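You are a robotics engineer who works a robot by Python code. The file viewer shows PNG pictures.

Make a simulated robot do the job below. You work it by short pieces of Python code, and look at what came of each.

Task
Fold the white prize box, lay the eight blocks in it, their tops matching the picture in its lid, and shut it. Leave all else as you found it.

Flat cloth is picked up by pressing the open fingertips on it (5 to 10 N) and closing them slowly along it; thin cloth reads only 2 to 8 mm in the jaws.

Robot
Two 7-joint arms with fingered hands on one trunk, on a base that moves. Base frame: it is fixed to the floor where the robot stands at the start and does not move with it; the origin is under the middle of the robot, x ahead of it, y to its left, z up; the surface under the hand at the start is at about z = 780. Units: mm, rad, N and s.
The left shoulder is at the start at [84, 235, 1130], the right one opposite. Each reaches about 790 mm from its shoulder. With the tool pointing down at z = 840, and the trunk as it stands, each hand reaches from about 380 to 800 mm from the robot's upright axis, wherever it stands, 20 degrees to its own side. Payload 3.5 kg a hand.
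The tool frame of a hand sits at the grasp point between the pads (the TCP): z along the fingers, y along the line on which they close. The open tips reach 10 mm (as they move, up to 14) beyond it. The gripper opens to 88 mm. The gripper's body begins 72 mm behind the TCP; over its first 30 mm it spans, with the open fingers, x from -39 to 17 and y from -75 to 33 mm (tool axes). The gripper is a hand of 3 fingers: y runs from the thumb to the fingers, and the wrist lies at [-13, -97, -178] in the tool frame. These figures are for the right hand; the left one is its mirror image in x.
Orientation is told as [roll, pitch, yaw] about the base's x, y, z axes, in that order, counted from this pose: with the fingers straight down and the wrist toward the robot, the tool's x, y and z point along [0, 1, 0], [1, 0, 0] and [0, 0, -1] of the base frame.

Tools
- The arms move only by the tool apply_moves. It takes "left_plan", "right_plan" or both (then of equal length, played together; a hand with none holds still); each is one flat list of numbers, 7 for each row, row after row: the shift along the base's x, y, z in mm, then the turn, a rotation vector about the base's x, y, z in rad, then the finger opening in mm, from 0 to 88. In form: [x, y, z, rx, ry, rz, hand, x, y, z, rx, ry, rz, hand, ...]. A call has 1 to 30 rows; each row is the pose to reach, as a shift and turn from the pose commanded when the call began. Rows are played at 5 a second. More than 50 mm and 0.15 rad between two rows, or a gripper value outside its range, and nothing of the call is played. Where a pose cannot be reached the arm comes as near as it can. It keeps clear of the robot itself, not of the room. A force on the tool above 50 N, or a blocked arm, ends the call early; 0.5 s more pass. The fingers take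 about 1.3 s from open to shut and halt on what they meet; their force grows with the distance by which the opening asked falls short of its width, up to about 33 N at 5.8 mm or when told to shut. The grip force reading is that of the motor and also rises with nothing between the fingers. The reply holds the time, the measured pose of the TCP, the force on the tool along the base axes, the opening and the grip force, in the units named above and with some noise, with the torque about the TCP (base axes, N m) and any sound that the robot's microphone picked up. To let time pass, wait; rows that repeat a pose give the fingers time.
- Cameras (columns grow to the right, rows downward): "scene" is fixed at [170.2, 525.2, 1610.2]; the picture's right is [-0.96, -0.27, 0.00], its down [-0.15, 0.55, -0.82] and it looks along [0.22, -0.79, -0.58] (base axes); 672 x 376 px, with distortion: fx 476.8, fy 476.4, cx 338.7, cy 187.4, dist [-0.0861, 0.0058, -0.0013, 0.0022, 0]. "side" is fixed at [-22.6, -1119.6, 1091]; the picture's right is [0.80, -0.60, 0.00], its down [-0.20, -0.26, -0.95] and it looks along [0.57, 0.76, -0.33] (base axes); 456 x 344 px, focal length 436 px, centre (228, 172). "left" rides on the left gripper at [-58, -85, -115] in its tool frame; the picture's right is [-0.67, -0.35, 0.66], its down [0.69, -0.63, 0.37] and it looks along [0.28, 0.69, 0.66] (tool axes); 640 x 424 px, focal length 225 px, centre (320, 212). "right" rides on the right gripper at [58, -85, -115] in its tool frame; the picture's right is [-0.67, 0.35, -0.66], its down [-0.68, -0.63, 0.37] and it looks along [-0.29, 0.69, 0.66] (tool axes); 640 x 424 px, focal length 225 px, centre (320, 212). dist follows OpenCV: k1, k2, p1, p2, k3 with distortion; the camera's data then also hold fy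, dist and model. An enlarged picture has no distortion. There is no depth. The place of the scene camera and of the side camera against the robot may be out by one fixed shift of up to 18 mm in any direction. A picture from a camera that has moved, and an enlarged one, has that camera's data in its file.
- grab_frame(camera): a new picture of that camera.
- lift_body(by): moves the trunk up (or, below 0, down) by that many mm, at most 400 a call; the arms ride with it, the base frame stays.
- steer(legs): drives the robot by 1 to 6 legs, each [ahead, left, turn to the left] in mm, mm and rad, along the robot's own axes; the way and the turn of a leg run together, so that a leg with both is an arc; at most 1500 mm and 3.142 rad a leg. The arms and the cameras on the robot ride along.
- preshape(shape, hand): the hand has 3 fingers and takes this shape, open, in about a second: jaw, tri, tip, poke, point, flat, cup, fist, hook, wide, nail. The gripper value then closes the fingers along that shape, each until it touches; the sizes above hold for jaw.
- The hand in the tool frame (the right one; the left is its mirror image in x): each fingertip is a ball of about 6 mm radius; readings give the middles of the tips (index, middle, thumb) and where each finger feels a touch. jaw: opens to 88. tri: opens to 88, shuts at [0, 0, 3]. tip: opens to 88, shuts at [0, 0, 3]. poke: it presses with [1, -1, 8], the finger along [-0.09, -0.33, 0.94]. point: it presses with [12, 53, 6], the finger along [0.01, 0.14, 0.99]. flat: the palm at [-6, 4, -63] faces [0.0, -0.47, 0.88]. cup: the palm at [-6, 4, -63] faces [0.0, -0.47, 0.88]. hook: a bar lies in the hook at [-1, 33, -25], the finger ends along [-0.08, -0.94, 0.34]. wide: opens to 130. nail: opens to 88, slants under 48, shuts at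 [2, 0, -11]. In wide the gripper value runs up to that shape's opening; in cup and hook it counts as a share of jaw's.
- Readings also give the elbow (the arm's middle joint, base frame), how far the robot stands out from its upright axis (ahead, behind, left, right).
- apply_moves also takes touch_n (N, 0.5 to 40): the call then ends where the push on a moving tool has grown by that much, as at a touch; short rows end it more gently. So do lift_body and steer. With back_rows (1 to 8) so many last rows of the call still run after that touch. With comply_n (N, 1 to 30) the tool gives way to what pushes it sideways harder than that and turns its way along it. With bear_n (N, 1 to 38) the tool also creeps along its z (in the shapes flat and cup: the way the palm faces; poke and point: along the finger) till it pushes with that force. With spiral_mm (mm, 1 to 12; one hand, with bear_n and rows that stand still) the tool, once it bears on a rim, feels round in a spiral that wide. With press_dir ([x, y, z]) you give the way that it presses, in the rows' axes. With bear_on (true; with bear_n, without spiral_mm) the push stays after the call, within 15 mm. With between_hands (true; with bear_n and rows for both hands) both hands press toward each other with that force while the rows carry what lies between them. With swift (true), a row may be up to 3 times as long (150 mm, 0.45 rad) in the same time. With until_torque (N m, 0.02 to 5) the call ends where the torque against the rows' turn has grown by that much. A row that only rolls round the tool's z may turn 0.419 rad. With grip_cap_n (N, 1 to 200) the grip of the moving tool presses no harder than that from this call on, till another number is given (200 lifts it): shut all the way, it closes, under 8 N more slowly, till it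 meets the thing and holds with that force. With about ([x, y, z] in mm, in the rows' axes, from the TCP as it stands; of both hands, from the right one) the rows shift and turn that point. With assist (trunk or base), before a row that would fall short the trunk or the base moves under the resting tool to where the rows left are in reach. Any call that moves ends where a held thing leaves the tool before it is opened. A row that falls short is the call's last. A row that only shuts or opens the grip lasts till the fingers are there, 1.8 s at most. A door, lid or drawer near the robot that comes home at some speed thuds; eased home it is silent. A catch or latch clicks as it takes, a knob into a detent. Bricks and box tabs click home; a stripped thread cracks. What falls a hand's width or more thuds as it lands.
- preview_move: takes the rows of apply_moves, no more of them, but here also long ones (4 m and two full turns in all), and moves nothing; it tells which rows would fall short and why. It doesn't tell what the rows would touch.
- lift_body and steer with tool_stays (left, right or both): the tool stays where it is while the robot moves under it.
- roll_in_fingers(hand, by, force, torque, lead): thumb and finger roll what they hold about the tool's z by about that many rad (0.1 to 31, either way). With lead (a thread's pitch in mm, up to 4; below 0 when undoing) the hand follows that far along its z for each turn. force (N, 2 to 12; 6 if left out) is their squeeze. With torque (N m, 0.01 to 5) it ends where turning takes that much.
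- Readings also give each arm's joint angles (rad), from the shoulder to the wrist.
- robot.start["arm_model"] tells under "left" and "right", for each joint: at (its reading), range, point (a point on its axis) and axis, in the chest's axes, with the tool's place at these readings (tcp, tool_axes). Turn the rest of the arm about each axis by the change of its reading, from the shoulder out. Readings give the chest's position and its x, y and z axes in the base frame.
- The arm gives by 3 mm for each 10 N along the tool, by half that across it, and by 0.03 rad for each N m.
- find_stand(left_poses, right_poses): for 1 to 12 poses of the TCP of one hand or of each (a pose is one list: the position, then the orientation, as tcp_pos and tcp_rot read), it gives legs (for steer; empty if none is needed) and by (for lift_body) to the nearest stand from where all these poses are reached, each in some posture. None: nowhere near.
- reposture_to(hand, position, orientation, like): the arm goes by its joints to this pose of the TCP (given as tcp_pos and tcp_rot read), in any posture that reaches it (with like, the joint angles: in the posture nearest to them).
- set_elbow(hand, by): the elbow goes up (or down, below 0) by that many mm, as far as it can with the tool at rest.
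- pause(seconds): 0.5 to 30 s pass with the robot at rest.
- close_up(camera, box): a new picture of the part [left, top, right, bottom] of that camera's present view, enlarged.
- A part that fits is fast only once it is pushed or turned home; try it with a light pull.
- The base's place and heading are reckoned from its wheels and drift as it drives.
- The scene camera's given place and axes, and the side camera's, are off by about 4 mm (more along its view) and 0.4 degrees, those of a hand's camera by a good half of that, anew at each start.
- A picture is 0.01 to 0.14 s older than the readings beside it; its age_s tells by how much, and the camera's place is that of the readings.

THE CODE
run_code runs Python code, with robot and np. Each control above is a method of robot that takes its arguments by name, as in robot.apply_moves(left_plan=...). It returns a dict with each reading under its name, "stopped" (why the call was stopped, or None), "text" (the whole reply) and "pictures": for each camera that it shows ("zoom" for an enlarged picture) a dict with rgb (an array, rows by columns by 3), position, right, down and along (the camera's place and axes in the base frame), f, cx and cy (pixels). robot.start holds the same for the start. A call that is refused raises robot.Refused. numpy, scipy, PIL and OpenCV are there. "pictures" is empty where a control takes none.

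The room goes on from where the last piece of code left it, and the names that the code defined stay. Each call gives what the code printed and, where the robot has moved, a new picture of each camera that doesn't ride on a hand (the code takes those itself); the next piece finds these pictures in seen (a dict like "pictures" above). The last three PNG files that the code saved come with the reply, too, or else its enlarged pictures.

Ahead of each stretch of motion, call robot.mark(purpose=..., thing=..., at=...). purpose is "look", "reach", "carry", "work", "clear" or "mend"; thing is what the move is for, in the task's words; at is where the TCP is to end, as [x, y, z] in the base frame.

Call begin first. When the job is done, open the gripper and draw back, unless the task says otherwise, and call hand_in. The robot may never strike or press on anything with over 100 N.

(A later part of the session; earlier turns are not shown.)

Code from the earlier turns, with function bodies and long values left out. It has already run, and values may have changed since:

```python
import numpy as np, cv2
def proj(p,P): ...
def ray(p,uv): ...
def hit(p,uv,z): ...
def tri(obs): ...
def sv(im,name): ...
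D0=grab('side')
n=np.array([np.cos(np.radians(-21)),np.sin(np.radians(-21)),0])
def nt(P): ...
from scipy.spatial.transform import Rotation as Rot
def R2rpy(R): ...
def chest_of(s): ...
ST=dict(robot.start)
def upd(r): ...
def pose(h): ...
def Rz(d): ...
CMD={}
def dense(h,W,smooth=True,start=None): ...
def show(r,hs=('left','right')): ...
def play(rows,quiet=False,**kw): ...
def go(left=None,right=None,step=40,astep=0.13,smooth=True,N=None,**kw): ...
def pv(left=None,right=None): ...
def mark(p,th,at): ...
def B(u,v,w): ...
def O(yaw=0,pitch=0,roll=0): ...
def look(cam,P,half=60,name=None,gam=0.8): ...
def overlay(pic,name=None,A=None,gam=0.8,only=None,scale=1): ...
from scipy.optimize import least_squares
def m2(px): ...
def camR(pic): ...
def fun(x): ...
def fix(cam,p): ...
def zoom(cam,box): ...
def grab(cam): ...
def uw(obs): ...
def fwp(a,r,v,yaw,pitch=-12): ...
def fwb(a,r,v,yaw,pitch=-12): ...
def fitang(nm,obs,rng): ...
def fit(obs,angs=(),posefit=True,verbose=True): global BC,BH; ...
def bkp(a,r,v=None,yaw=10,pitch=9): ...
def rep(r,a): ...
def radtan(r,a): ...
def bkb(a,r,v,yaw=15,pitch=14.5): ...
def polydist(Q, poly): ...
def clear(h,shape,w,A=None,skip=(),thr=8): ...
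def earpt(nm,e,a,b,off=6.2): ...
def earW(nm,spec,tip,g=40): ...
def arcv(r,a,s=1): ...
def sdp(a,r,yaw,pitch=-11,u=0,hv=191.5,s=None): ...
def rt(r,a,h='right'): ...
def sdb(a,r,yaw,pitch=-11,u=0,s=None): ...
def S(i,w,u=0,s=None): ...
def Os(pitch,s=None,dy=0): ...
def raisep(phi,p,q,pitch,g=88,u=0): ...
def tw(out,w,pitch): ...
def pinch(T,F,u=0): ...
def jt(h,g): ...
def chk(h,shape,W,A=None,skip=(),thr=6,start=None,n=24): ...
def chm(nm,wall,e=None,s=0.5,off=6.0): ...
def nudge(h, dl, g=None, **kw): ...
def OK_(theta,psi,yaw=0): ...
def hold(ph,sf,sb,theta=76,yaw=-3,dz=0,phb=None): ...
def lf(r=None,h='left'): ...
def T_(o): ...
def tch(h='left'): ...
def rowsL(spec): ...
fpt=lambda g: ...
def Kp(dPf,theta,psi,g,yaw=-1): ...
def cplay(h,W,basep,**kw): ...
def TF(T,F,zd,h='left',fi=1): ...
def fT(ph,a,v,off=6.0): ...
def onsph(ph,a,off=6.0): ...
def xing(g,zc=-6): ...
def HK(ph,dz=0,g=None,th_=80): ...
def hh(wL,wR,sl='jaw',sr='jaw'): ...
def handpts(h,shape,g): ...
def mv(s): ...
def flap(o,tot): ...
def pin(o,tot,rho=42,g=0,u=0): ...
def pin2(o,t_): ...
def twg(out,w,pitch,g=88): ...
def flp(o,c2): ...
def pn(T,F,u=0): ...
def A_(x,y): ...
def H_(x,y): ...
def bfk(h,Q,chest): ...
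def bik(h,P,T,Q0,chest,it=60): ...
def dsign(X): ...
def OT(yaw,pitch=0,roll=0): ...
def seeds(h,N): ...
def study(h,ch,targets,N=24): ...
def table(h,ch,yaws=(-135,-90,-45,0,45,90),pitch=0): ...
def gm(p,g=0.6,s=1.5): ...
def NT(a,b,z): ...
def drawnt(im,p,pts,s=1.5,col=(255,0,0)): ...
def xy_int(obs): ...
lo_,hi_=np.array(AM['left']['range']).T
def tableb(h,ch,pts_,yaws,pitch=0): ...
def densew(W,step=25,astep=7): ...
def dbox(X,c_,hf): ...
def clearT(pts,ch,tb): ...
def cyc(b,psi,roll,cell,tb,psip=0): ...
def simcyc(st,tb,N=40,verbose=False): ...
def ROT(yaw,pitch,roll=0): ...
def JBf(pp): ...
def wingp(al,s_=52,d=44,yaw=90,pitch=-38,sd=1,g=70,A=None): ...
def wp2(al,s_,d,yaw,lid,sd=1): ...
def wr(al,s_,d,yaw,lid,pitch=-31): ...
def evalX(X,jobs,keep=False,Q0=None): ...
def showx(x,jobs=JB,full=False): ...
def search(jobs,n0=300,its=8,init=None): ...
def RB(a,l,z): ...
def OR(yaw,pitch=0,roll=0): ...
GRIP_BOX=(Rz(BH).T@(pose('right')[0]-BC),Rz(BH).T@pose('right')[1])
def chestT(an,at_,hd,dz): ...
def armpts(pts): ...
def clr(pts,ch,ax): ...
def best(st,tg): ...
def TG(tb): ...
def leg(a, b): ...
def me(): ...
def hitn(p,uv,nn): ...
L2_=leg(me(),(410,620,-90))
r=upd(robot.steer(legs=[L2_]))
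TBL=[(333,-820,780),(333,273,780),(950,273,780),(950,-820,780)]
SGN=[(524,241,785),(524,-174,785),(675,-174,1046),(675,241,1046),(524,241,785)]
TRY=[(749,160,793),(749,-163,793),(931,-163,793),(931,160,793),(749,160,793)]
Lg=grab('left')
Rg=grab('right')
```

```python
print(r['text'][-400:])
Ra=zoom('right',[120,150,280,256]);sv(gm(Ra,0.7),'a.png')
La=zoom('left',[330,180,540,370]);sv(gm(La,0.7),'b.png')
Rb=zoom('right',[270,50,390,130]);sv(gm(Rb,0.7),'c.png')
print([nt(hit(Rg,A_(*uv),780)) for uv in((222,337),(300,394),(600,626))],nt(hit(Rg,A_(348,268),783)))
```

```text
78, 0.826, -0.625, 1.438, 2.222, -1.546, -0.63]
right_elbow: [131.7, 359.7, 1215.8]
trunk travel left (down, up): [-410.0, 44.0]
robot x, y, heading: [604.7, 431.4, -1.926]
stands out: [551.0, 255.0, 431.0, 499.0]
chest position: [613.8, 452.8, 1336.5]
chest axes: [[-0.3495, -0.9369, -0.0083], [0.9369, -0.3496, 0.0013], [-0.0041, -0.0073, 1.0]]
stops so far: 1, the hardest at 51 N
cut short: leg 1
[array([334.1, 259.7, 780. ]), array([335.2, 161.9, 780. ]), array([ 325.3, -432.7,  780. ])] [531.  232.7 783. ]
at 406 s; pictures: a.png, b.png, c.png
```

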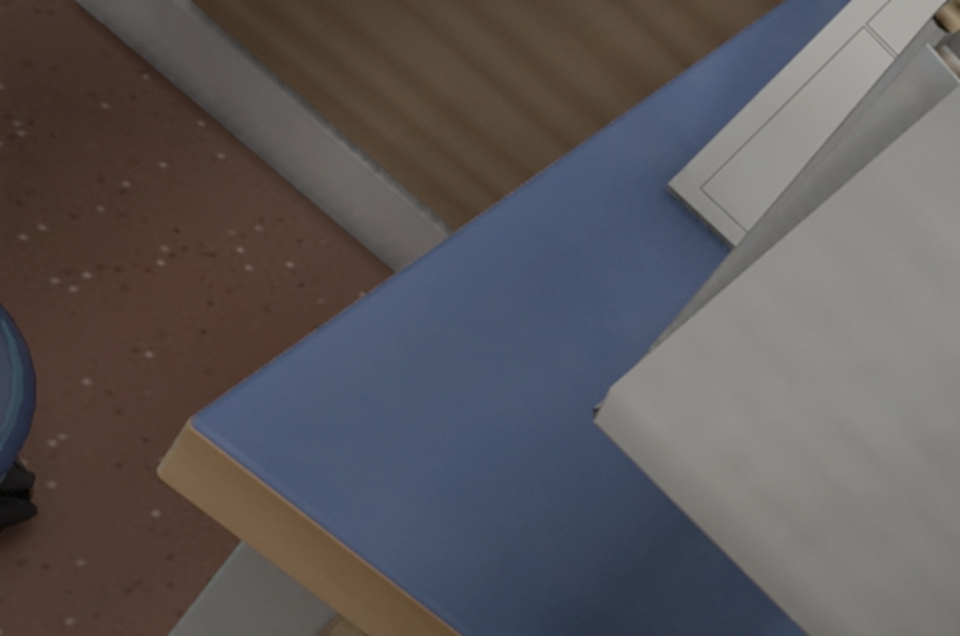

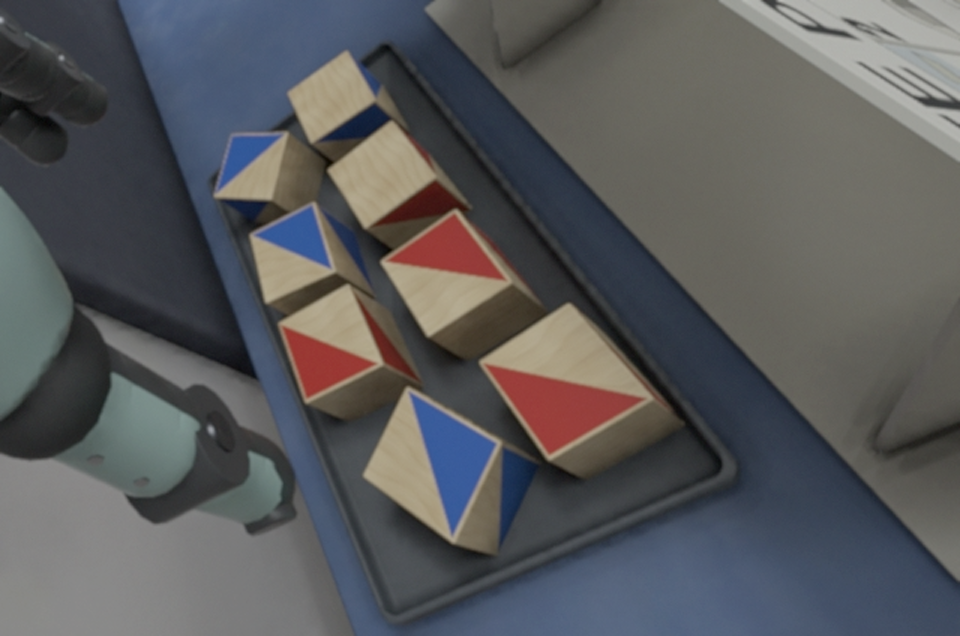

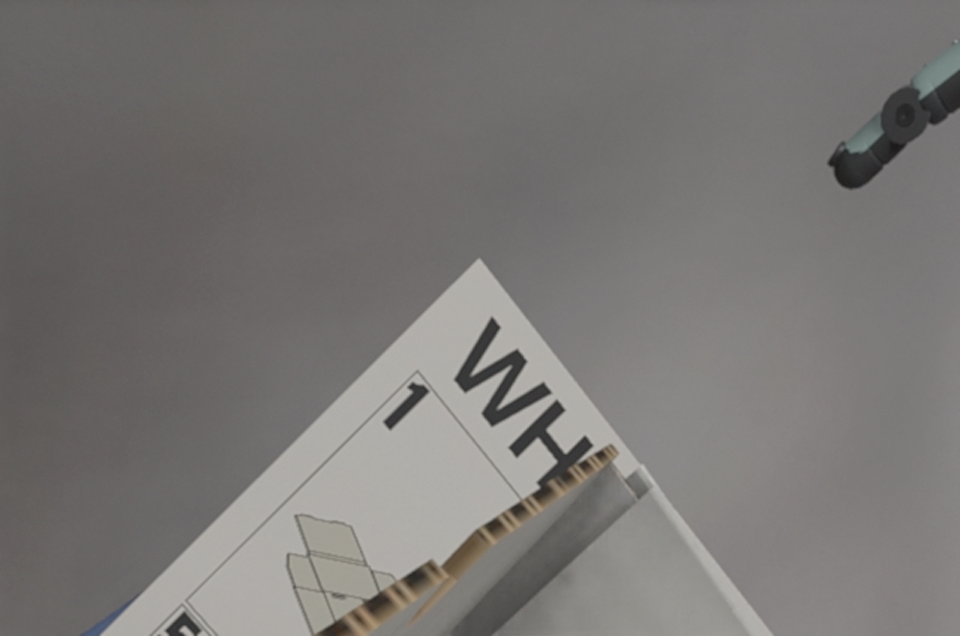

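```python
CO={'B1':[(347,52),(289,93),(315,143),(375,100)],'R2':[(391,121),(328,168),(362,228),(436,180)],'R3':[(457,209),(380,262),(424,337),(510,281)],'R4':[(553,463),(654,399),(570,303),(480,361)],
'B5':[(231,132),(215,195),(272,200),(288,131)],'B6':[(316,202),(250,234),(264,305),(334,270)],'R7':[(307,403),(381,364),(349,284),(278,324)],'B8':[(503,444),(408,388),(363,476),(452,541)]}
def sq(p,uvs,z=835.5,sc=1.5):
    Q=np.array([nt(hit(p,(u/sc,v/sc),z))[:2] for u,v in uvs]);c_=Q.mean(0);d=(Q-c_)@[1,1j]
    a=np.angle(np.sum((d/abs(d))**4))/4;a0=np.angle(d[0]);a+=np.round((a0-a)/(np.pi/2))*np.pi/2
    return c_.round(1),round(np.degrees(a),1),round(abs(d).mean()*np.sqrt(2),1)
BK={k:sq(La,v) for k,v in CO.items()}
for k,v in BK.items(): print(k,v)
print('tray',[nt(hit(La,A_(*uv),793)) for uv in((385,46),(213,180),(392,618),(732,466))])
print('table corner',nt(hit(Ra,A_(190,420),780)),nt(hit(Ra,A_(458,634),780)),nt(hit(Ra,A_(780,3),780)),'sign foot',nt(hit(Ra,A_(669,185),784)))
print('sign top right',nt(hit(Lg,A_(558,133),1046)),'top edge',nt(hit(Lg,A_(955,402),1046)),'top left',nt(hit(Rb,A_(479,259),1046)), 'base sheet',nt(hit(Lg,A_(926,593),782)),nt(hit(Lg,A_(628,272),782)),'back edge',nt(hit(La,A_(120,3),780)),nt(hit(La,A_(352,630),780)))
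pS=grab('scene');print('scene: sign foot',nt(hit(pS,(212,354),784)),'top-left',nt(hit(pS,(135.5,228.5),1046)))
```

```text
B1 (array([ 794.2, -132. ]), np.float64(-138.6), np.float64(49.1))
R2 (array([796.3, -59.6]), np.float64(-135.5), np.float64(50.5))
R3 (array([797.1,  14. ]), np.float64(-134.4), np.float64(50.3))
R4 (array([779. ,  87.7]), np.float64(48.4), np.float64(50.2))
B5 (array([ 866.4, -128.4]), np.float64(-85.9), np.float64(50.9))
B6 (array([868.9, -50.2]), np.float64(-146.1), np.float64(50.5))
R7 (array([872.5,  13.6]), np.float64(40.7), np.float64(49.8))
B8 (array([851.5,  91.4]), np.float64(166.7), np.float64(49.7))
tray [array([ 748.8, -176.6,  793. ]), array([ 916.7, -177.8,  793. ]), array([920.9, 132.4, 793. ]), array([748.3, 133.3, 793. ])]
table corner [343.5 262.2 780. ] [341.  174.1 780. ] [658.7 259.2 780. ] sign foot [523.9 229.8 784. ]
sign top right [ 670.  -183.3 1046. ] top edge [ 674.4  188.5 1046. ] top left [ 677.7  229.8 1046. ] base sheet [714.1 229.2 782. ] [ 709.1 -194.3  782. ] back edge [ 942.2 -492.9  780. ] [951.1 127.2 780. ]
scene: sign foot [523.4 242.9 784. ] top-left [ 675.8  243.3 1046. ]
at 406 s; pictures: none, as the robot has not moved
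```

```python
def dsign(X):
    q=X[...,[0,2]];d=np.full(X.shape[:-1],1e9);ins=np.ones(X.shape[:-1],bool)
    SG=np.array([[522,780],[674,1048],[681,1046],[660,990],[716,780.]])
    for a,b in zip(SG,np.roll(SG,-1,0)):
        e=b-a;s=np.clip((q-a)@e/(e@e),0,1);d=np.minimum(d,np.linalg.norm(q-a-s[...,None]*e,axis=-1))
    from matplotlib.path import Path as _P
    d=np.where(_P(SG).contains_points(q.reshape(-1,2)).reshape(d.shape),-d,d);dt=np.maximum(-186-X[...,1],X[...,1]-231)
    return np.where(dt>0,np.hypot(np.maximum(d,0),dt),np.maximum(d,dt))
try: dsign(np.zeros((2,3)))
except ImportError:
    def dsign(X):
        q=X[...,[0,2]];d=np.full(X.shape[:-1],1e9);ins=np.zeros(X.shape[:-1],bool)
        SG=np.array([[522,780],[674,1048],[681,1046],[660,990],[716,780.]])
        for a,b in zip(SG,np.roll(SG,-1,0)):
            e=b-a;s=np.clip((q-a)@e/(e@e),0,1);d=np.minimum(d,np.linalg.norm(q-a-s[...,None]*e,axis=-1))
            if e[1]: ins^=((a[1]>q[...,1])!=(b[1]>q[...,1]))&(q[...,0]<a[0]+(q[...,1]-a[1])*e[0]/e[1])
        d=np.where(ins,-d,d);dt=np.maximum(-186-X[...,1],X[...,1]-231)
        return np.where(dt>0,np.hypot(np.maximum(d,0),dt),np.maximum(d,dt))
def dwall(Y): return np.minimum(np.where(Y[...,1]<10,958,975)-Y[...,0],dbox(Y,np.array([958,424,1148]),np.array([28,68,66])))
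def clr(pts,ch,ax):
    Y,rr=armpts(pts);Xc=(Y-ch[0])@ch[1]
    own=np.minimum(dbox(Xc,np.array([-10,0,-50]),np.array([105,135,180])),np.hypot(np.maximum(np.hypot(Y[...,0]-ax[0],Y[...,1]-ax[1])-205,0),np.maximum(Y[...,2]-(ch[0][2]-235),0)));own[:,:5]=1e3
    return np.array([(d-rr).min(1) for d in(dsign(Y),dwall(Y),own)]).T
def hclr(w):
    hp,hr,hn=handpts('left','jaw',60);Y=hp@w[1].T+np.array(w[0],float);return round((dsign(Y)-hr).min()),round((dwall(Y)-hr).min())
print('roll sign check: wrist n for roll +30 at yaw -90:',(OT(-90,0,30)@[13,-97,-178]).round())
tg=[((779,88,826),OT(-87)),((851,91,826),OT(32)),((851,91,826),OT(32,0,-15)),((872,14,826),OT(-4)),((869,-50,826),OT(-11)),((866,-128,826),OT(-41)),((796,-60,826),OT(-90,0,-28)),((870,60,822),OT(-90,0,45)),((794,-132,826),OT(-93,0,18)),((820,30,822),OT(-60,0,-50)),((476,53,828),OT(-90,-8)),((476,107,828),OT(-90)),((316,53,828),OT(-90,-8)),((316,107,828),OT(-90))]
for st in((412,520,-90,120),(425,520,-94,100)):
    s_,Q_,c_,el=best(st,tg);print(st)
    for w,a,b,c2,d in zip(tg,s_,Q_,c_,el): print(w[0],round(a),b.round(2),c2.round(),d.round(),hclr(w))
```

```text
roll sign check: wrist n for roll +30 at yaw -90: [-78.  97. 161.]
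(412, 520, -90, 120)
(779, 88, 826) 62 [ 0.03  0.67 -0.1   1.82  0.79 -1.23  0.68] [ 62.  75. 124.] [ 837.  468. 1001.] (19, 140)
(851, 91, 826) 22 [ 0.49  0.24  0.24  1.3   0.53 -2.54  2.82] [ 22. 161.  77.] [716. 333. 985.] (42, 73)
(851, 91, 826) 16 [ 0.34  0.25  0.11  1.48  0.39 -2.34  2.89] [ 19. 179.  66.] [724. 375. 968.] (23, 78)
(872, 14, 826) 52 [ 0.84  0.95 -1.11  1.2   1.22 -1.72  2.61] [ 52.  59. 194.] [ 853.  282. 1125.] (56, 32)
(869, -50, 826) 52 [ 1.26  0.78 -1.92  0.81  1.58 -1.2   2.34] [ 52. 130. 177.] [ 787.  211. 1176.] (56, 33)
(866, -128, 826) -28 [ 1.07  0.55 -0.94  0.28  0.9  -0.88  1.32] [ 29. 107. 146.] [ 715.  201. 1128.] (61, 43)
(796, -60, 826) 32 [ 0.62  0.62 -0.04  0.76  1.59 -1.07 -0.09] [ 93.  32. 150.] [ 806.  301. 1051.] (77, 36)
(870, 60, 822) 29 [ 1.3   1.03 -2.21  1.64  0.63 -1.35  1.97] [ 29.  77. 200.] [ 850.  246. 1212.] (24, 91)
(794, -132, 826) 35 [ 1.16  0.7  -1.62  0.68  1.18 -0.56  0.75] [ 35. 150. 169.] [ 771.  213. 1147.] (3, 149)
(820, 30, 822) 26 [ 0.07  0.6   0.1   1.32  1.56 -0.68  0.33] [156.  26. 117.] [825. 456. 994.] (86, 30)
(476, 53, 828) 39 [ 1.42  0.5  -2.    1.72  0.72 -1.36  2.57] [ 39. 207.  98.] [ 698.  178. 1187.] (51, 438)
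(476, 107, 828) 46 [ 1.44  0.52 -2.01  1.86  0.84 -1.38  2.58] [ 46. 205.  68.] [ 703.  176. 1196.] (48, 425)
(316, 53, 828) 66 [ 1.28  0.07 -1.7   1.25  0.84 -1.49  2.32] [ 69. 228.  89.] [ 583.  205. 1121.] (197, 587)
(316, 107, 828) 68 [ 1.35  0.09 -1.76  1.41  1.04 -1.53  2.41] [ 82. 228.  70.] [ 582.  196. 1141.] (196, 577)
(425, 520, -94, 100)
(779, 88, 826) 62 [-0.06  0.68 -0.01  1.95  0.81 -1.31  0.75] [ 62.  73. 127.] [853. 464. 984.] (19, 140)
(851, 91, 826) 15 [ 0.44  0.2   0.35  1.47  0.58 -2.73  2.88] [ 15. 161.  66.] [710. 328. 952.] (42, 73)
(851, 91, 826) 14 [ 0.29  0.21  0.22  1.64  0.39 -2.46  2.88] [ 14. 185.  54.] [718. 370. 937.] (23, 78)
(872, 14, 826) 52 [ 0.49  0.78 -0.36  1.37  0.95 -2.1   2.5 ] [ 52.  61. 161.] [ 845.  311. 1030.] (56, 32)
(869, -50, 826) 52 [ 1.33  0.97 -1.96  1.08  1.56 -1.25  2.51] [ 52. 108. 192.] [ 819.  195. 1191.] (56, 33)
(866, -128, 826) 75 [ 1.12  0.85 -1.45  0.72  1.24 -0.97  1.68] [ 75. 105. 184.] [ 804.  200. 1135.] (61, 43)
(796, -60, 826) 32 [ 0.46  0.7   0.    1.04  1.56 -1.1   0.11] [116.  32. 152.] [ 836.  316. 1018.] (77, 36)
(870, 60, 822) 29 [ 1.34  1.15 -2.23  1.79  0.66 -1.45  2.03] [ 29.  62. 207.] [ 865.  228. 1212.] (24, 91)
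(794, -132, 826) 35 [ 1.37  0.87 -2.05  1.    1.09 -0.51  1.22] [ 35. 133. 184.] [ 794.  181. 1187.] (3, 149)
(820, 30, 822) 26 [-0.06  0.75  0.04  1.5   1.5  -0.52  0.52] [160.  26. 140.] [870. 463. 998.] (86, 30)
(476, 53, 828) 36 [ 1.47  0.57 -2.    1.83  0.79 -1.46  2.65] [ 36. 205.  95.] [ 701.  152. 1183.] (51, 438)
(476, 107, 828) 44 [ 1.49  0.58 -2.01  1.96  0.91 -1.48  2.67] [ 44. 204.  67.] [ 702.  151. 1190.] (48, 425)
(316, 53, 828) 75 [ 1.39  0.13 -1.75  1.36  0.97 -1.56  2.45] [ 76. 218. 103.] [ 580.  174. 1129.] (197, 587)
(316, 107, 828) 70 [ 1.4   0.15 -1.74  1.5   1.12 -1.63  2.5 ] [ 76. 218.  75.] [ 584.  171. 1133.] (196, 577)
at 406 s; pictures: none, as the robot has not moved
```

```python
st=(422,520,-93,105)
tg=[((851,91,826),OT(y,p_,r_)) for y in(32,20) for p_ in(-10,0,12) for r_ in(0,15,28)]
s_,Q_,c_,el=best(st,tg)
for w,a,b,c2,d in zip(tg,s_,Q_,c_,el): print(np.degrees(R2rpy(w[1])).round(),round(a),b.round(2),c2.round(),d.round(),hclr(w))
L3_=leg(me(),st[:3]);print(L3_)
mark('carry','white prize box: set it down beside the sign',NT(277,92,819))
r=upd(robot.steer(legs=[L3_]));CMD.clear();show(r);print(me())
```

```text
[  0. -10.  32.] 3 [ 0.48  0.2   0.25  1.32  0.47 -2.73  2.94] [  3. 186.  70.] [706. 320. 964.] (25, 78)
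[ 15. -10.  32.] -3 [ 1.49  0.76 -2.48  1.06  2.55 -1.62  2.94] [ 38. 144. 174.] [ 767.  173. 1208.] (48, 73)
[ 28. -10.  32.] 18 [ 1.28  0.73 -2.16  0.69  2.65 -2.07  2.87] [ 52. 122. 173.] [ 770.  186. 1152.] (67, 69)
[ 0.  0. 32.] 18 [ 0.45  0.21  0.32  1.43  0.57 -2.68  2.86] [ 18. 161.  68.] [712. 330. 960.] (42, 73)
[15.  0. 32.] 4 [ 0.62  0.18  0.52  1.18  0.52 -2.8   2.75] [  4. 136.  85.] [699. 284. 986.] (66, 68)
[28.  0. 32.] 33 [ 1.3   0.88 -2.07  0.87  2.55 -1.89  2.77] [ 81.  99. 186.] [ 805.  196. 1176.] (90, 64)
[ 0. 12. 32.] 32 [ 0.41  0.21  0.42  1.53  0.7  -2.62  2.77] [ 35. 128.  68.] [718. 340. 956.] (69, 67)
[15. 12. 32.] 21 [ 1.33  1.14 -1.98  1.3   2.2  -1.48  2.85] [ 89.  65. 206.] [ 862.  232. 1219.] (93, 63)
[28. 12. 32.] 52 [ 1.29  1.02 -2.    1.01  2.49 -1.7   2.6 ] [110.  68. 197.] [ 838.  215. 1194.] (108, 57)
[  0. -10.  20.] 12 [ 0.38  0.26  0.12  1.45  0.45 -2.59  2.73] [ 12. 178.  71.] [726. 346. 956.] (16, 76)
[ 15. -10.  20.] 8 [ 0.54  0.24  0.24  1.21  0.56 -2.8   2.74] [  9. 179.  83.] [713. 302. 976.] (31, 72)
[ 28. -10.  20.] 23 [ 1.32  0.79 -2.12  0.91  2.41 -1.97  2.84] [ 39. 145. 178.] [ 782.  186. 1170.] (43, 69)
[ 0.  0. 20.] 33 [ 0.36  0.3   0.18  1.53  0.64 -2.59  2.72] [ 33. 167.  76.] [740. 353. 957.] (36, 70)
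[15.  0. 20.] 14 [ 0.52  0.24  0.34  1.29  0.63 -2.76  2.63] [ 19. 151.  82.] [717. 307. 974.] (52, 66)
[28.  0. 20.] 42 [ 1.32  0.91 -2.06  1.02  2.36 -1.82  2.7 ] [ 65. 117. 188.] [ 810.  197. 1186.] (69, 64)
[ 0. 12. 20.] 42 [ 0.33  0.34  0.26  1.58  0.85 -2.56  2.69] [ 60. 131.  82.] [755. 361. 958.] (66, 64)
[15. 12. 20.] 36 [ 1.33  1.16 -1.98  1.36  2.07 -1.45  2.75] [ 78.  63. 206.] [ 864.  233. 1222.] (82, 61)
[28. 12. 20.] 69 [ 1.31  1.02 -2.    1.09  2.35 -1.65  2.51] [ 91.  87. 197.] [ 837.  213. 1199.] (95, 60)
[99.24751272847224, 14.141656991874777, -0.06367534727353566]
t 407.9 stopped: None
  left [722.3, -270.4, 1127.7] [-0.001, -0.137, -1.904] F [0.5, 0.3, 0.3] w 75.9 gf 0.1
  right [221.9, -37.3, 1073.3] [0.004, -0.142, -0.435] F [0.8, -0.2, -0.3] w 2.4 gf 29.9
  | right_touch: [[5.5, 4.4, 2.9], [-8.3, 3.5, 1.7], [-0.5, -5.2, 2.7]]
  | stops so far: 1, the hardest at 51 N
(np.float64(426.7), np.float64(522.0), np.float64(-93.19048856957308))
at 408 s; pictures: scene, side
```

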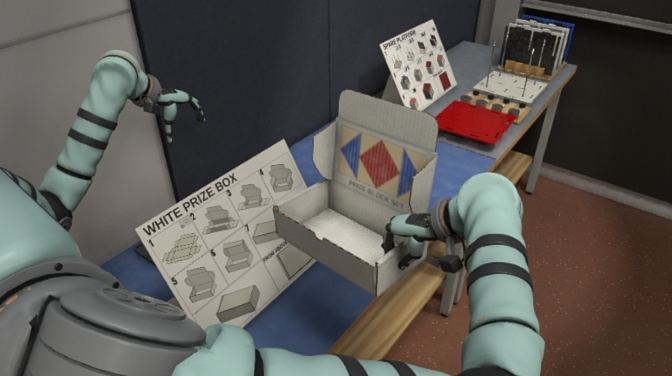

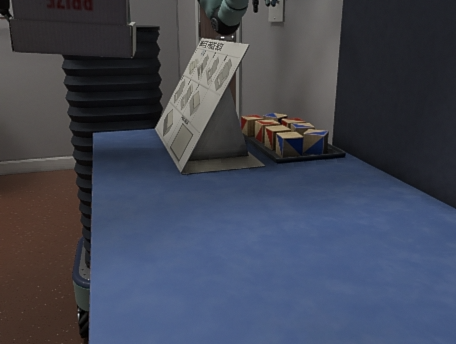

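```python
r=upd(robot.lift_body(by=-105));CMD.clear();show(r);print({k:ST[k] for k in ST if k.startswith(('chest','stands','trunk'))},nt(np.array(ST['left_elbow'])),ST['left_joint angles'])
Rg=grab('right');Rz_=zoom('right',[200,90,440,350]);sv(gm(Rz_,0.7),'b.png')
Lg=grab('left');im=gm(Lg,0.7);sv(im,'a.png')
```

```text
t 409.8 stopped: None
  left [723.9, -266.1, 1023.5] [0.004, -0.137, -1.902] F [0.1, 1.1, -0.6] w 75.9 gf 0.1
  right [222.5, -35.0, 969.2] [0.001, -0.144, -0.434] F [-0.4, 0.6, 0.1] w 2.4 gf 29.8
  | right_touch: [[5.0, 5.4, 3.1], [-9.8, 4.4, 2.0], [0.0, -5.0, 3.0]]
  | stops so far: 1, the hardest at 51 N
{'trunk travel left (down, up)': [-305.0, 149.0], 'stands out': [551.0, 249.0, 525.0, 511.0], 'chest position': [586.1, 339.2, 1230.7], 'chest axes': [[-0.4087, -0.9105, -0.0633], [0.9123, -0.4095, -0.0002], [-0.0257, -0.0579, 0.998]]} [ 867.9  360.4 1034.1] [0.321, 0.791, 0.11, 2.033, 1.169, -1.791, 0.958]
at 410 s; pictures: scene, side, b.png, a.png
```

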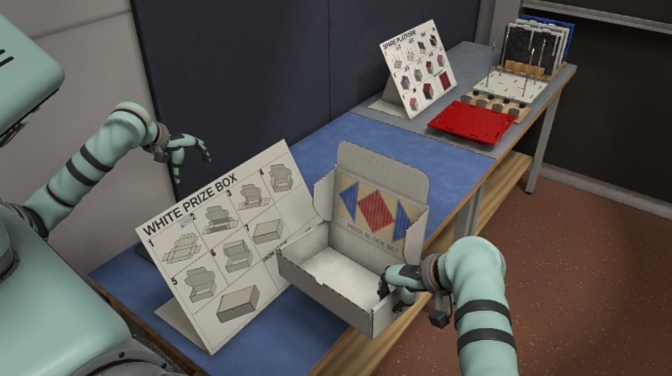

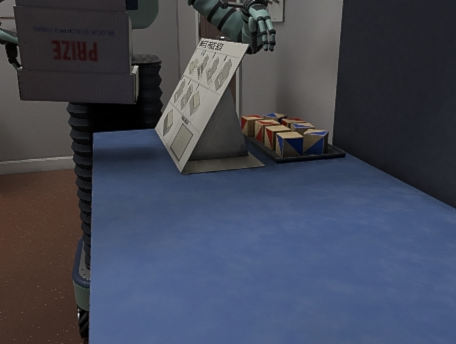

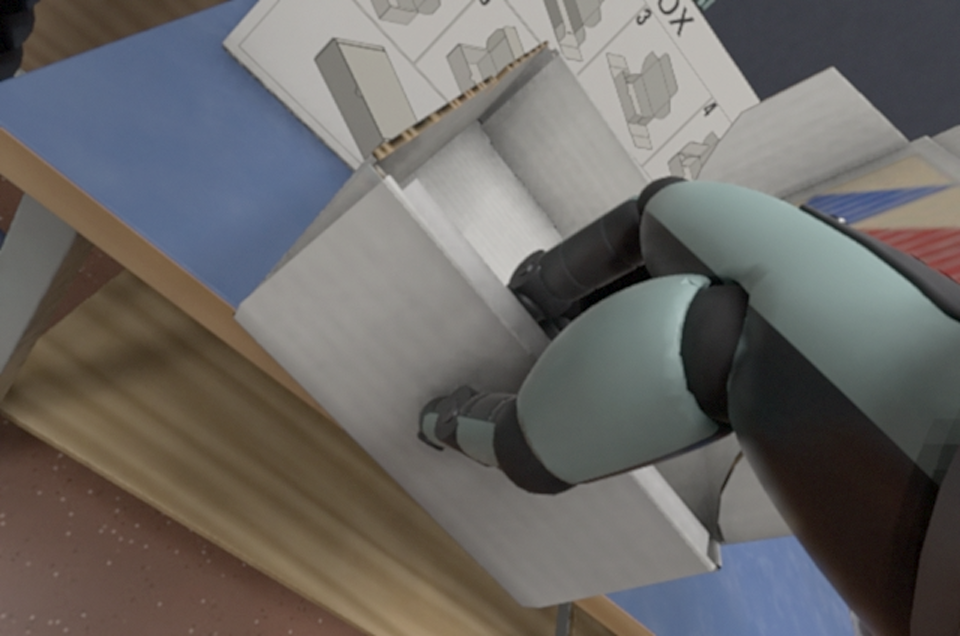

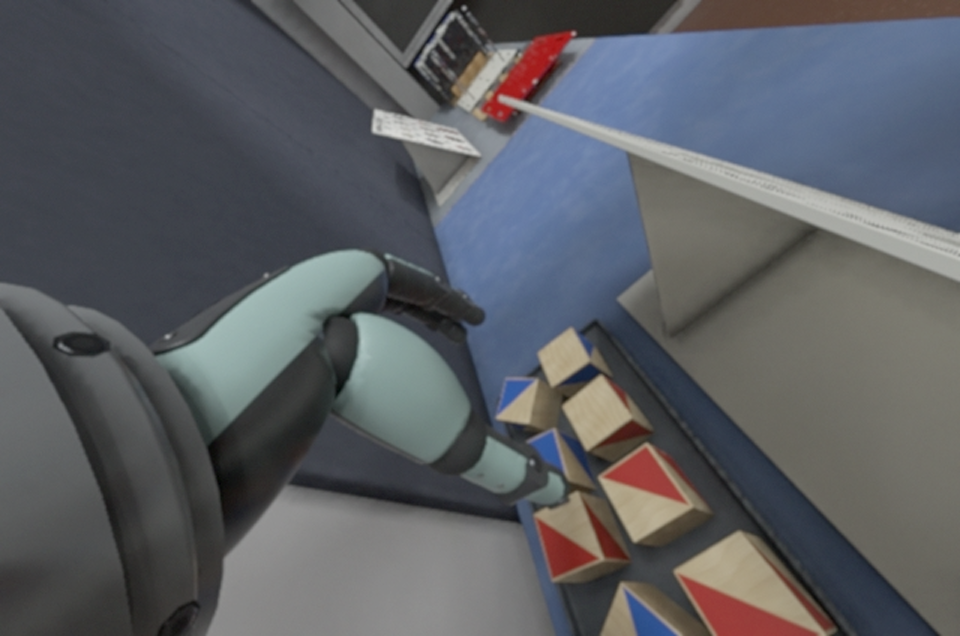

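```python
obs=[((-68.5,-124,0),A_(235,316)),((68.5,-124,0),A_(527,607)),((-74.3,-119.5,67.5),A_(371,153)),((-74.3,119.5,67.5),A_(546,42)),((68.5,-124,68),A_(718,568)),((-64,-113,69),A_(417,178)),((-61,114.6,2.8),A_(478,122))]
pr,Rr=pose('right');R0_=Rr@GRIP_BOX[1].T;p0=pr-R0_@GRIP_BOX[0]
def f(x): R=Rot.from_rotvec(x[3:]).as_matrix()@R0_;return np.concatenate([proj(Rz_,p0+x[:3]+R@np.array(q))-uv for q,uv in obs]+[(p0+x[:3]+R@GRIP_BOX[0]-pr)*1.0])
s=least_squares(f,np.zeros(6));Rb_=Rot.from_rotvec(s.x[3:]).as_matrix()@R0_;pb_=p0+s.x[:3]
print(s.fun.round(1),nt(pb_),Rot.from_matrix(Rz(21)@Rb_).as_euler('ZYX',degrees=True).round(1),Rb_.T@(pr-pb_))
print([nt(pb_+Rb_@np.array(q))[2] for q in((-68,-123,0),(68,-123,0),(68,123,0),(-68,123,0))])
print('table edge',[nt(hit(Rz_,A_(*uv),780)) for uv in((2,128),(236,308))],'sign foot',[nt(hit(Rz_,A_(*uv),784)) for uv in((223,42),(355,170))])
```

```text
[-3.4  0.9  1.   0.9  1.2  0.5  1.1 -2.9 -0.7 -1.1  0.8 -0.6  0.8  3.4  2.5 -0.9 -1. ] [336.7  20.4 923.2] [-98.1   1.4  -2.8] [ -11.07993374 -121.15054062   39.82374833]
[np.float64(930.9), np.float64(927.6), np.float64(915.5), np.float64(918.8)]
table edge [array([342. , 242.4, 780. ]), array([340.9,  98.3, 780. ])] sign foot [array([527.1, 232.7, 784. ]), array([523.7,  98. , 784. ])]
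at 410 s; pictures: none, as the robot has not moved
```

```python
Rt_=Rz(-21-90);pt_=NT(394,80,780);Qm=Rt_@Rb_.T
Ph=pt_+Qm@(pr-pb_);Rh=Qm@Rr;print(nt(Ph),np.degrees(R2rpy(Rh)).round(1))
W=[(Ph+NT(-14,-8,55),Rh,0),(Ph+NT(-2,0,14),Rh,0),(Ph+[0,0,7],Rh,0)];print(pv(right=W))
mark('carry','white prize box: set it down beside the sign',Ph)
r=go(right=W,step=26)
if not r['stopped']:
    r=play({'right':[(Ph+[0,0,d],Rh,0) for d in(4,1.5,-1,-3,-5)]},touch_n=3);print(nt(pose('right')[0]),ST['right_ft_force'],ST['right_wrist_torque'])
Rz_=zoom('right',[200,90,440,350]);sv(gm(Rz_,0.7),'b.png')
zs=look('scene',NT(394,80,830),80);sv(gm(zs,0.8),'a.png')
```

```text
[272.8  91.1 819.8] [ -1.6 -11.  -16.5]
['every row is in reach']
t 412.3 stopped: None
  right [287.6, -12.2, 828.5] [-0.028, -0.191, -0.289] F [0.2, -1.2, -0.2] w 2.5 gf 30.2
  | right_touch: [[5.0, 4.8, 2.7], [-9.2, 3.5, 2.1], [-0.3, -5.1, 3.2]]
  | right joints allow a turn about the tool's z of: [2.443, -3.316]
  | stops so far: 1, the hardest at 51 N
t 413.6 stopped: None
  right [287.5, -13.2, 816.3] [-0.028, -0.193, -0.289] F [-0.2, -0.7, -0.8] w 3.0 gf 30.1
  | right_touch: [[4.9, 4.9, 2.8], [-9.3, 4.4, 1.2], [0.5, -5.5, 3.4]]
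  | right joints allow a turn about the tool's z of: [2.443, -3.316]
  | stops so far: 1, the hardest at 51 N
[273.1  90.7 816.3] [-0.2, -0.7, -0.8] [0.05, 0.01, 0.01]
at 414 s; pictures: scene, side, b.png, a.png
```

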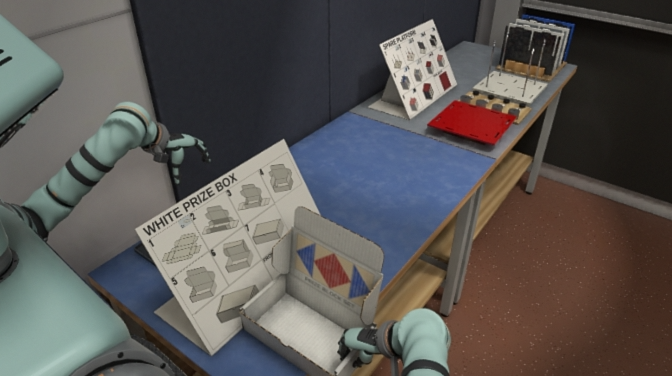

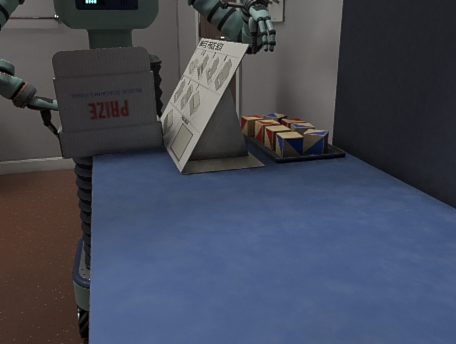

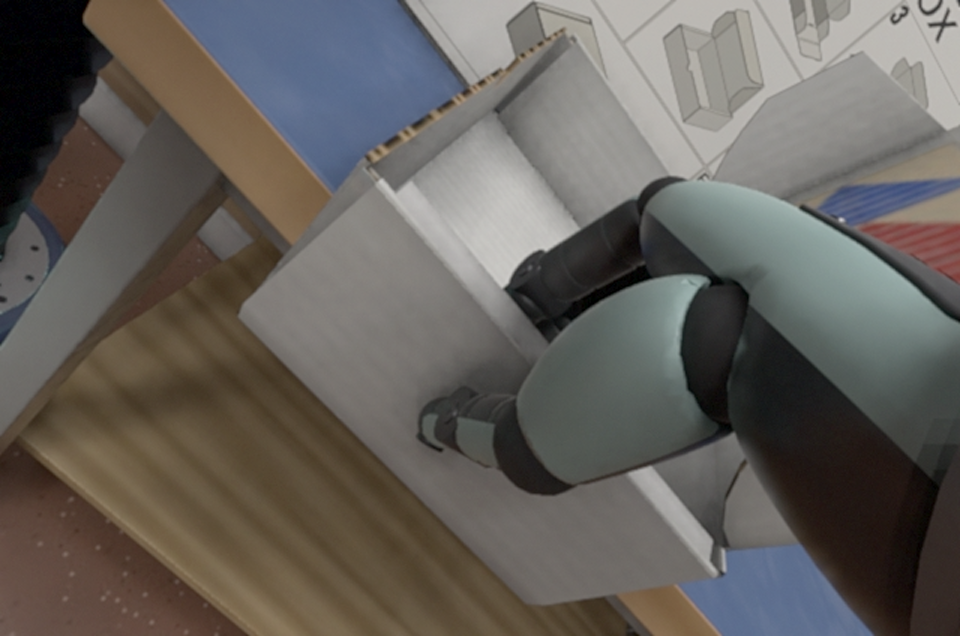

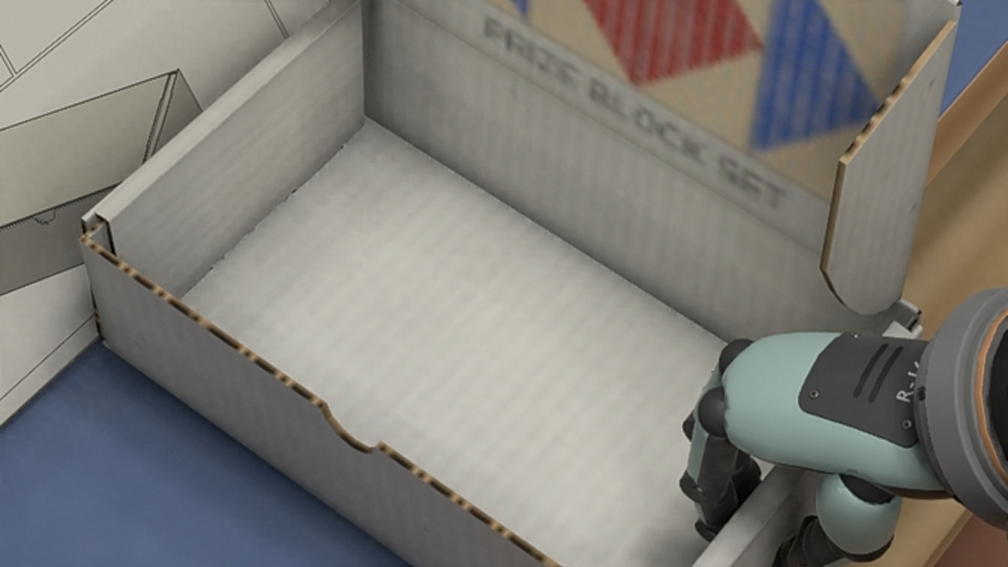

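```python
BC=NT(394,80,780);BH=-111.0
W=[(Ph+[0,0,-1],Rh,12),(Ph+[0,0,0],Rh,26),(Ph+[0,0,0],Rh,28)]
mark('clear','white prize box',NT(135,110,890))
r=play({'right':W},quiet=True)
W=[(Ph+NT(-3,2,30),Rh,30),(Ph+NT(-18,8,58),Rh,34),(NT(135,110,890),O(80,-14),40)]
print(chk('right','jaw',W,thr=6));r=go(right=W,step=30);print(nt(np.array(ST['right_elbow'])))
Rg=look('right',B(0,0,60),130);overlay(Rg,'b.png',scale=1.5)
zs=look('scene',B(0,0,80),90); overlay(zs,'a.png',scale=1.5)
```

```text
{'inR/ix0': (6, 78)}
t 417.0 stopped: None
  right [165.2, 54.4, 891.1] [0.004, -0.247, -0.537] F [1.2, 0.3, 0.8] w 39.7 gf 0.0
  | right joints allow a turn about the tool's z of: [2.618, -3.316]
  | stops so far: 1, the hardest at 51 N
[ -56.   399.2 1075.7]
at 417 s; pictures: scene, side, b.png, a.png
```

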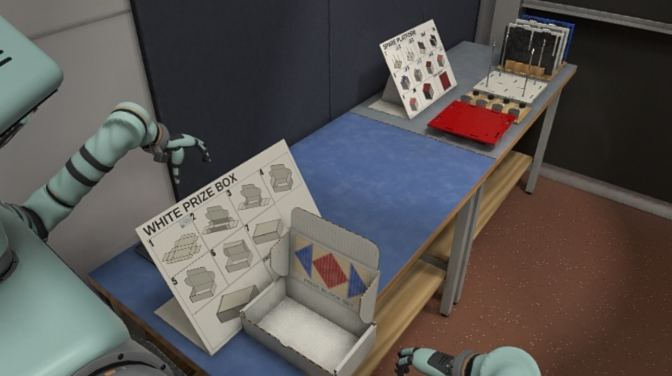

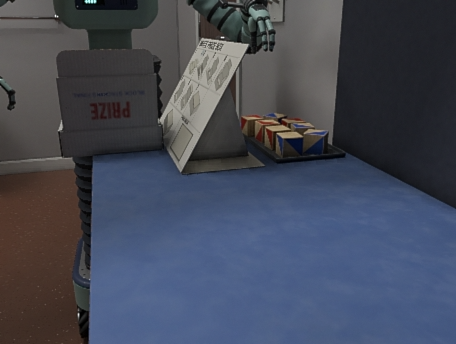

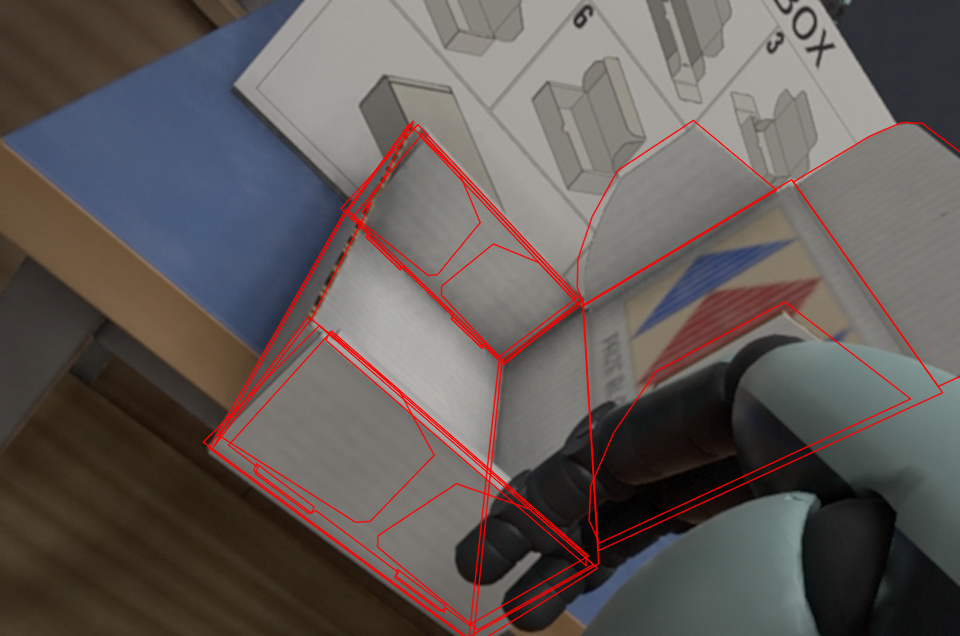

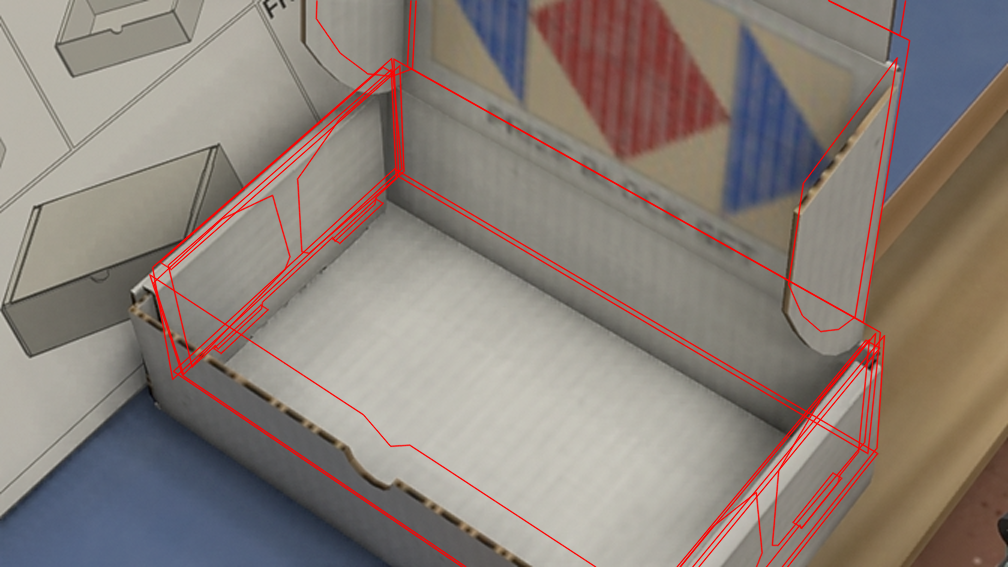

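```python
obs=[((-73,119.5,67.5),(132,311)),((-68,123,0),(158,408)),((64.6,114.6,2.8),(388,203)),((68.5,-124,68),(876,372)),((-73,11,67.5),(343,450)),((-73,-11,67.5),(398,484))]
def mvcam(p,x):
    p=dict(p);Q=Rz(x[3]);p['position']=BC+Q@(p['position']-BC)+x[:3]
    for k in('right','down','along'): p[k]=Q@p[k]
    return p
s=least_squares(lambda x:np.r_[np.concatenate([proj(mvcam(zs,x),B(*q))-np.array(uv)/1.5 for q,uv in obs]),x[2]*0.7],np.zeros(4));print(s.x.round(2),nt(s.x[:3]),s.fun.round(1))
_fix0=fix;XS=s.x.copy();XC=BC.copy()
def fix(cam,p):
    p=_fix0(cam,p)
    if cam in('scene','side'):
        Q=Rz(XS[3]);p['position']=XC+Q@(p['position']-XC)+XS[:3]
        for k in('right','down','along'): p[k]=Q@p[k]
    return p
zs=look('scene',B(0,0,80),90);overlay(zs,'a.png',scale=1.5,only=['front','back','inL','inR','wingL','wingR','lid'])
def cube(c_,a,z0=785.5,e=50):
    R=Rz(a-45);V=np.array([[x,y,0] for x,y in((1,1),(-1,1),(-1,-1),(1,-1))])*e/2@R.T+[c_[0],c_[1],0];return V+[0,0,z0+e],V+[0,0,z0]
def drawcubes(p,name,keys=None,s=1.5):
    im=gm(p,0.7,s)
    for k in (keys or BK):
        T,Bo=cube(*BK[k][:2]);drawnt(im,p,list(T)+[T[0]],s,(0,255,0))
    sv(im,name)
La=zoom('left',[320,200,570,424]);drawcubes(La,'b.png')
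```

```text
[ -1.62 -12.35   3.28  -0.28] [  2.9 -12.1   3.3] [-1.3 -1.3 -2.4  1.5  3.1  1.9  2.7 -2.1  1.8  0.9 -3.7 -1.2  2.3]
at 417 s; pictures: a.png, b.png
```

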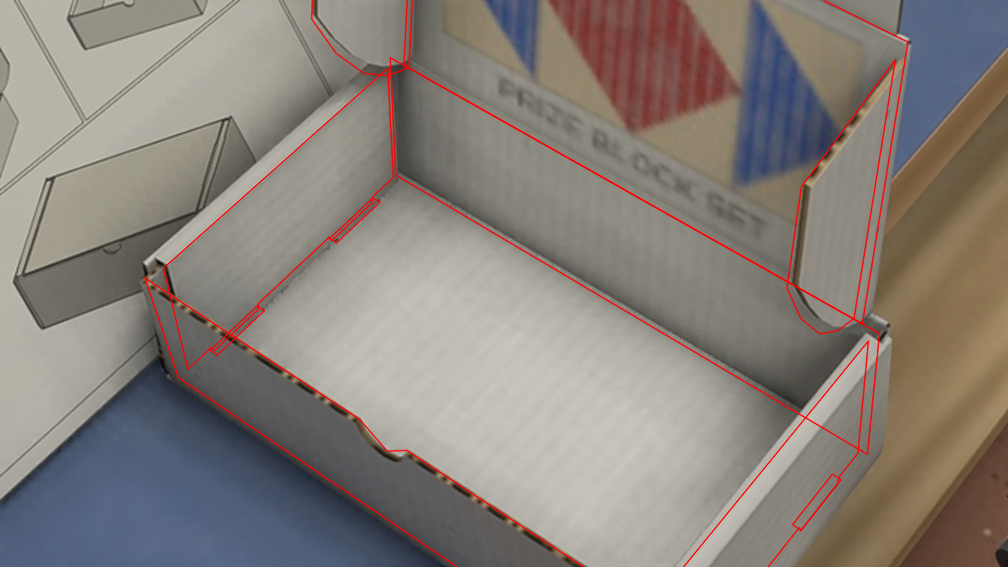

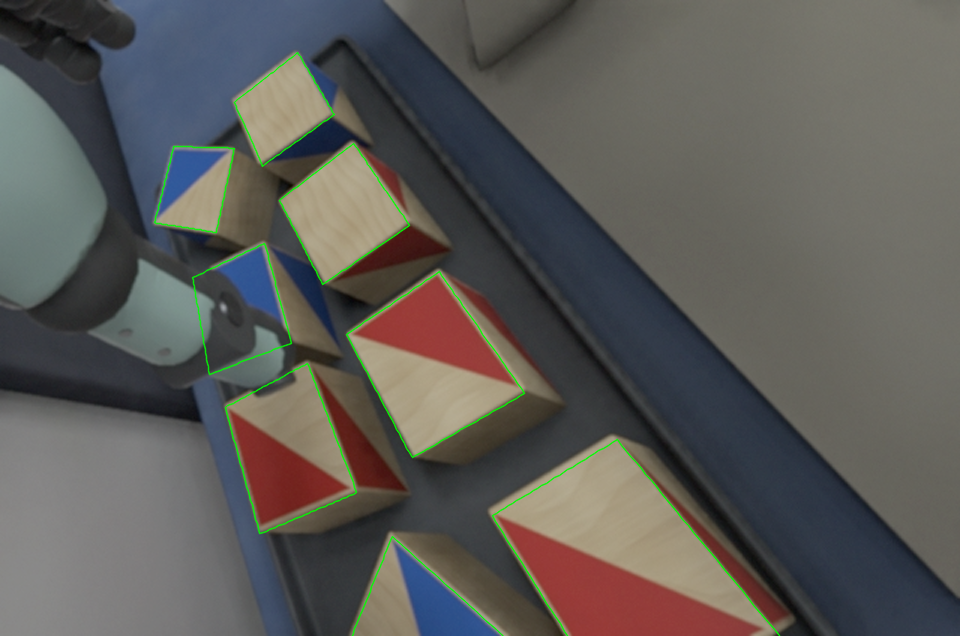

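```python
RT=Rz(-21)
def TP(a,b,z,yaw,pitch=0,roll=0,g=60): return (NT(a,b,z),RT@OT(yaw,pitch,roll),g)
def chT(): c_=chest_of(ST);return (RT.T@c_[0],RT.T@c_[1])
def sim(W,q=None,start=None,held=False,verbose=True,n_=40):
    q=np.array(ST['left_joint angles'] if q is None else q)[None];ch=chT();ax=me()
    P,R,g=dense('left',W,True,start);wo=np.full(5,999.);at_=np.zeros(5,int);mg=9;er=0;el=[]
    for i in np.linspace(0,599,n_).astype(int):
        p=RT.T@P[i];T=RT.T@R[i].as_matrix();q,e,pts=bik('left',p[None],T[None],q,ch,it=6)
        hp,hr,hn=handpts('left','jaw',g[i])
        if held: hp=np.vstack([hp,[[x,y,44] for x in(-25,25) for y in(-25,25)]]);hr=np.r_[hr,[0]*4]
        Y=hp@T.T+p;c_=np.r_[clr(pts,ch,ax)[0],(dsign(Y)-hr).min(),(dwall(Y)-hr).min()]
        at_=np.where(c_<wo,i,at_);wo=np.minimum(wo,c_);er=max(er,e[0]);mg=min(mg,np.minimum(q-lo_,hi_-q).min());el.append(pts[0,3])
    el=np.array(el)
    if verbose: print('arm sign/wall/own, hand sign/wall',wo.round(),at_,'err %.3f mg %.2f'%(er,mg),q[0].round(2),'elbow',el[-1].round(),'max n',el[:,0].max().round())
    return q[0],wo,mg,er
def swivel(q,dz):
    ch=chT();q=np.array(q,float);p,T,pts,axs=bfk('left',q[None],ch);z0=pts[0,3,2];P0,T0=p.copy(),T.copy();mx=0
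    for i in range(300):
        p,T,pts,axs=bfk('left',q[None],ch);J=np.vstack([np.cross(axs[0],p[0]-pts[0]).T/300,axs[0].T]);nv=np.linalg.svd(J)[2][-1]
        d=(bfk('left',(q+1e-3*nv)[None],ch)[2][0,3,2]-pts[0,3,2])/1e-3;err=z0+dz-pts[0,3,2];mx=max(mx,pts[0,3,0])
        if abs(err)<2 or abs(d)<5: break
        q=bik('left',P0,T0,(q+np.clip(err/d,-0.05,0.05)*nv)[None],ch,it=2)[0][0]
    return q,pts[0,3].round(),round(mx)
c_,a=BK['R4'][:2];ps=a-135;x,y=c_
WP=[TP(800,50,955,ps,-5,0,62),TP(800,y+2,888,ps,0,0,61),TP(x,y+2,852,ps,0,0,60),TP(x,y+2,829.5,ps,0,0,60)]
q1=sim(WP)[0]
WC=[TP(x+3,y,880,ps,0,0,50),TP(808,55,960,ps,-8,0,50),TP(800,10,1060,-84,-18,0,50),TP(720,-10,1122,-78,-24,0,50),TP(560,40,1122,-82,-16,0,50),TP(420,95,1095,-88,-8,0,50)]
q2=sim(WC,q1,WP[-1],True)[0]
WD=[TP(375,100,960,-90,-8,0,50),TP(367,62,830,-90,-10,0,50)]
for dz in(0,100,160,200):
    q3,el,mx=swivel(q2,dz);print(dz,el,mx);sim(WD,q3,WC[-1],True)
```

```text
arm sign/wall/own, hand sign/wall [ 54.  32. 109.  19. 118.] [537   0 599 599 337] err 0.000 mg 0.47 [-0.05  0.58  0.02  1.92  0.79 -1.35  0.68] elbow [830. 469. 975.] max n 869.0
arm sign/wall/own, hand sign/wall [-34.  27. -22.  19. 113.] [445 215 599   0 138] err 0.067 mg 0.06 [ 0.67 -0.33 -0.4   2.1   0.64 -2.8   1.57] elbow [ 525.  316. 1006.] max n 872.0
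0 [ 525.  316. 1006.] 525
arm sign/wall/own, hand sign/wall [ -1. 212. -22. 130. 474.] [599 230  15 599   0] err 0.000 mg 0.06 [ 0.67  0.14 -1.06  1.53  0.32 -1.71  1.83] elbow [650. 285. 988.] max n 650.0
100 [ 525.  316. 1006.] 525
arm sign/wall/own, hand sign/wall [ -1. 212. -22. 130. 474.] [599 230  15 599   0] err 0.000 mg 0.06 [ 0.67  0.14 -1.06  1.53  0.32 -1.71  1.83] elbow [650. 285. 988.] max n 650.0
160 [ 525.  316. 1006.] 525
arm sign/wall/own, hand sign/wall [ -1. 212. -22. 130. 474.] [599 230  15 599   0] err 0.000 mg 0.06 [ 0.67  0.14 -1.06  1.53  0.32 -1.71  1.83] elbow [650. 285. 988.] max n 650.0
200 [ 525.  316. 1006.] 525
arm sign/wall/own, hand sign/wall [ -1. 212. -22. 130. 474.] [599 230  15 599   0] err 0.000 mg 0.06 [ 0.67  0.14 -1.06  1.53  0.32 -1.71  1.83] elbow [650. 285. 988.] max n 650.0
at 417 s; pictures: none, as the robot has not moved
```

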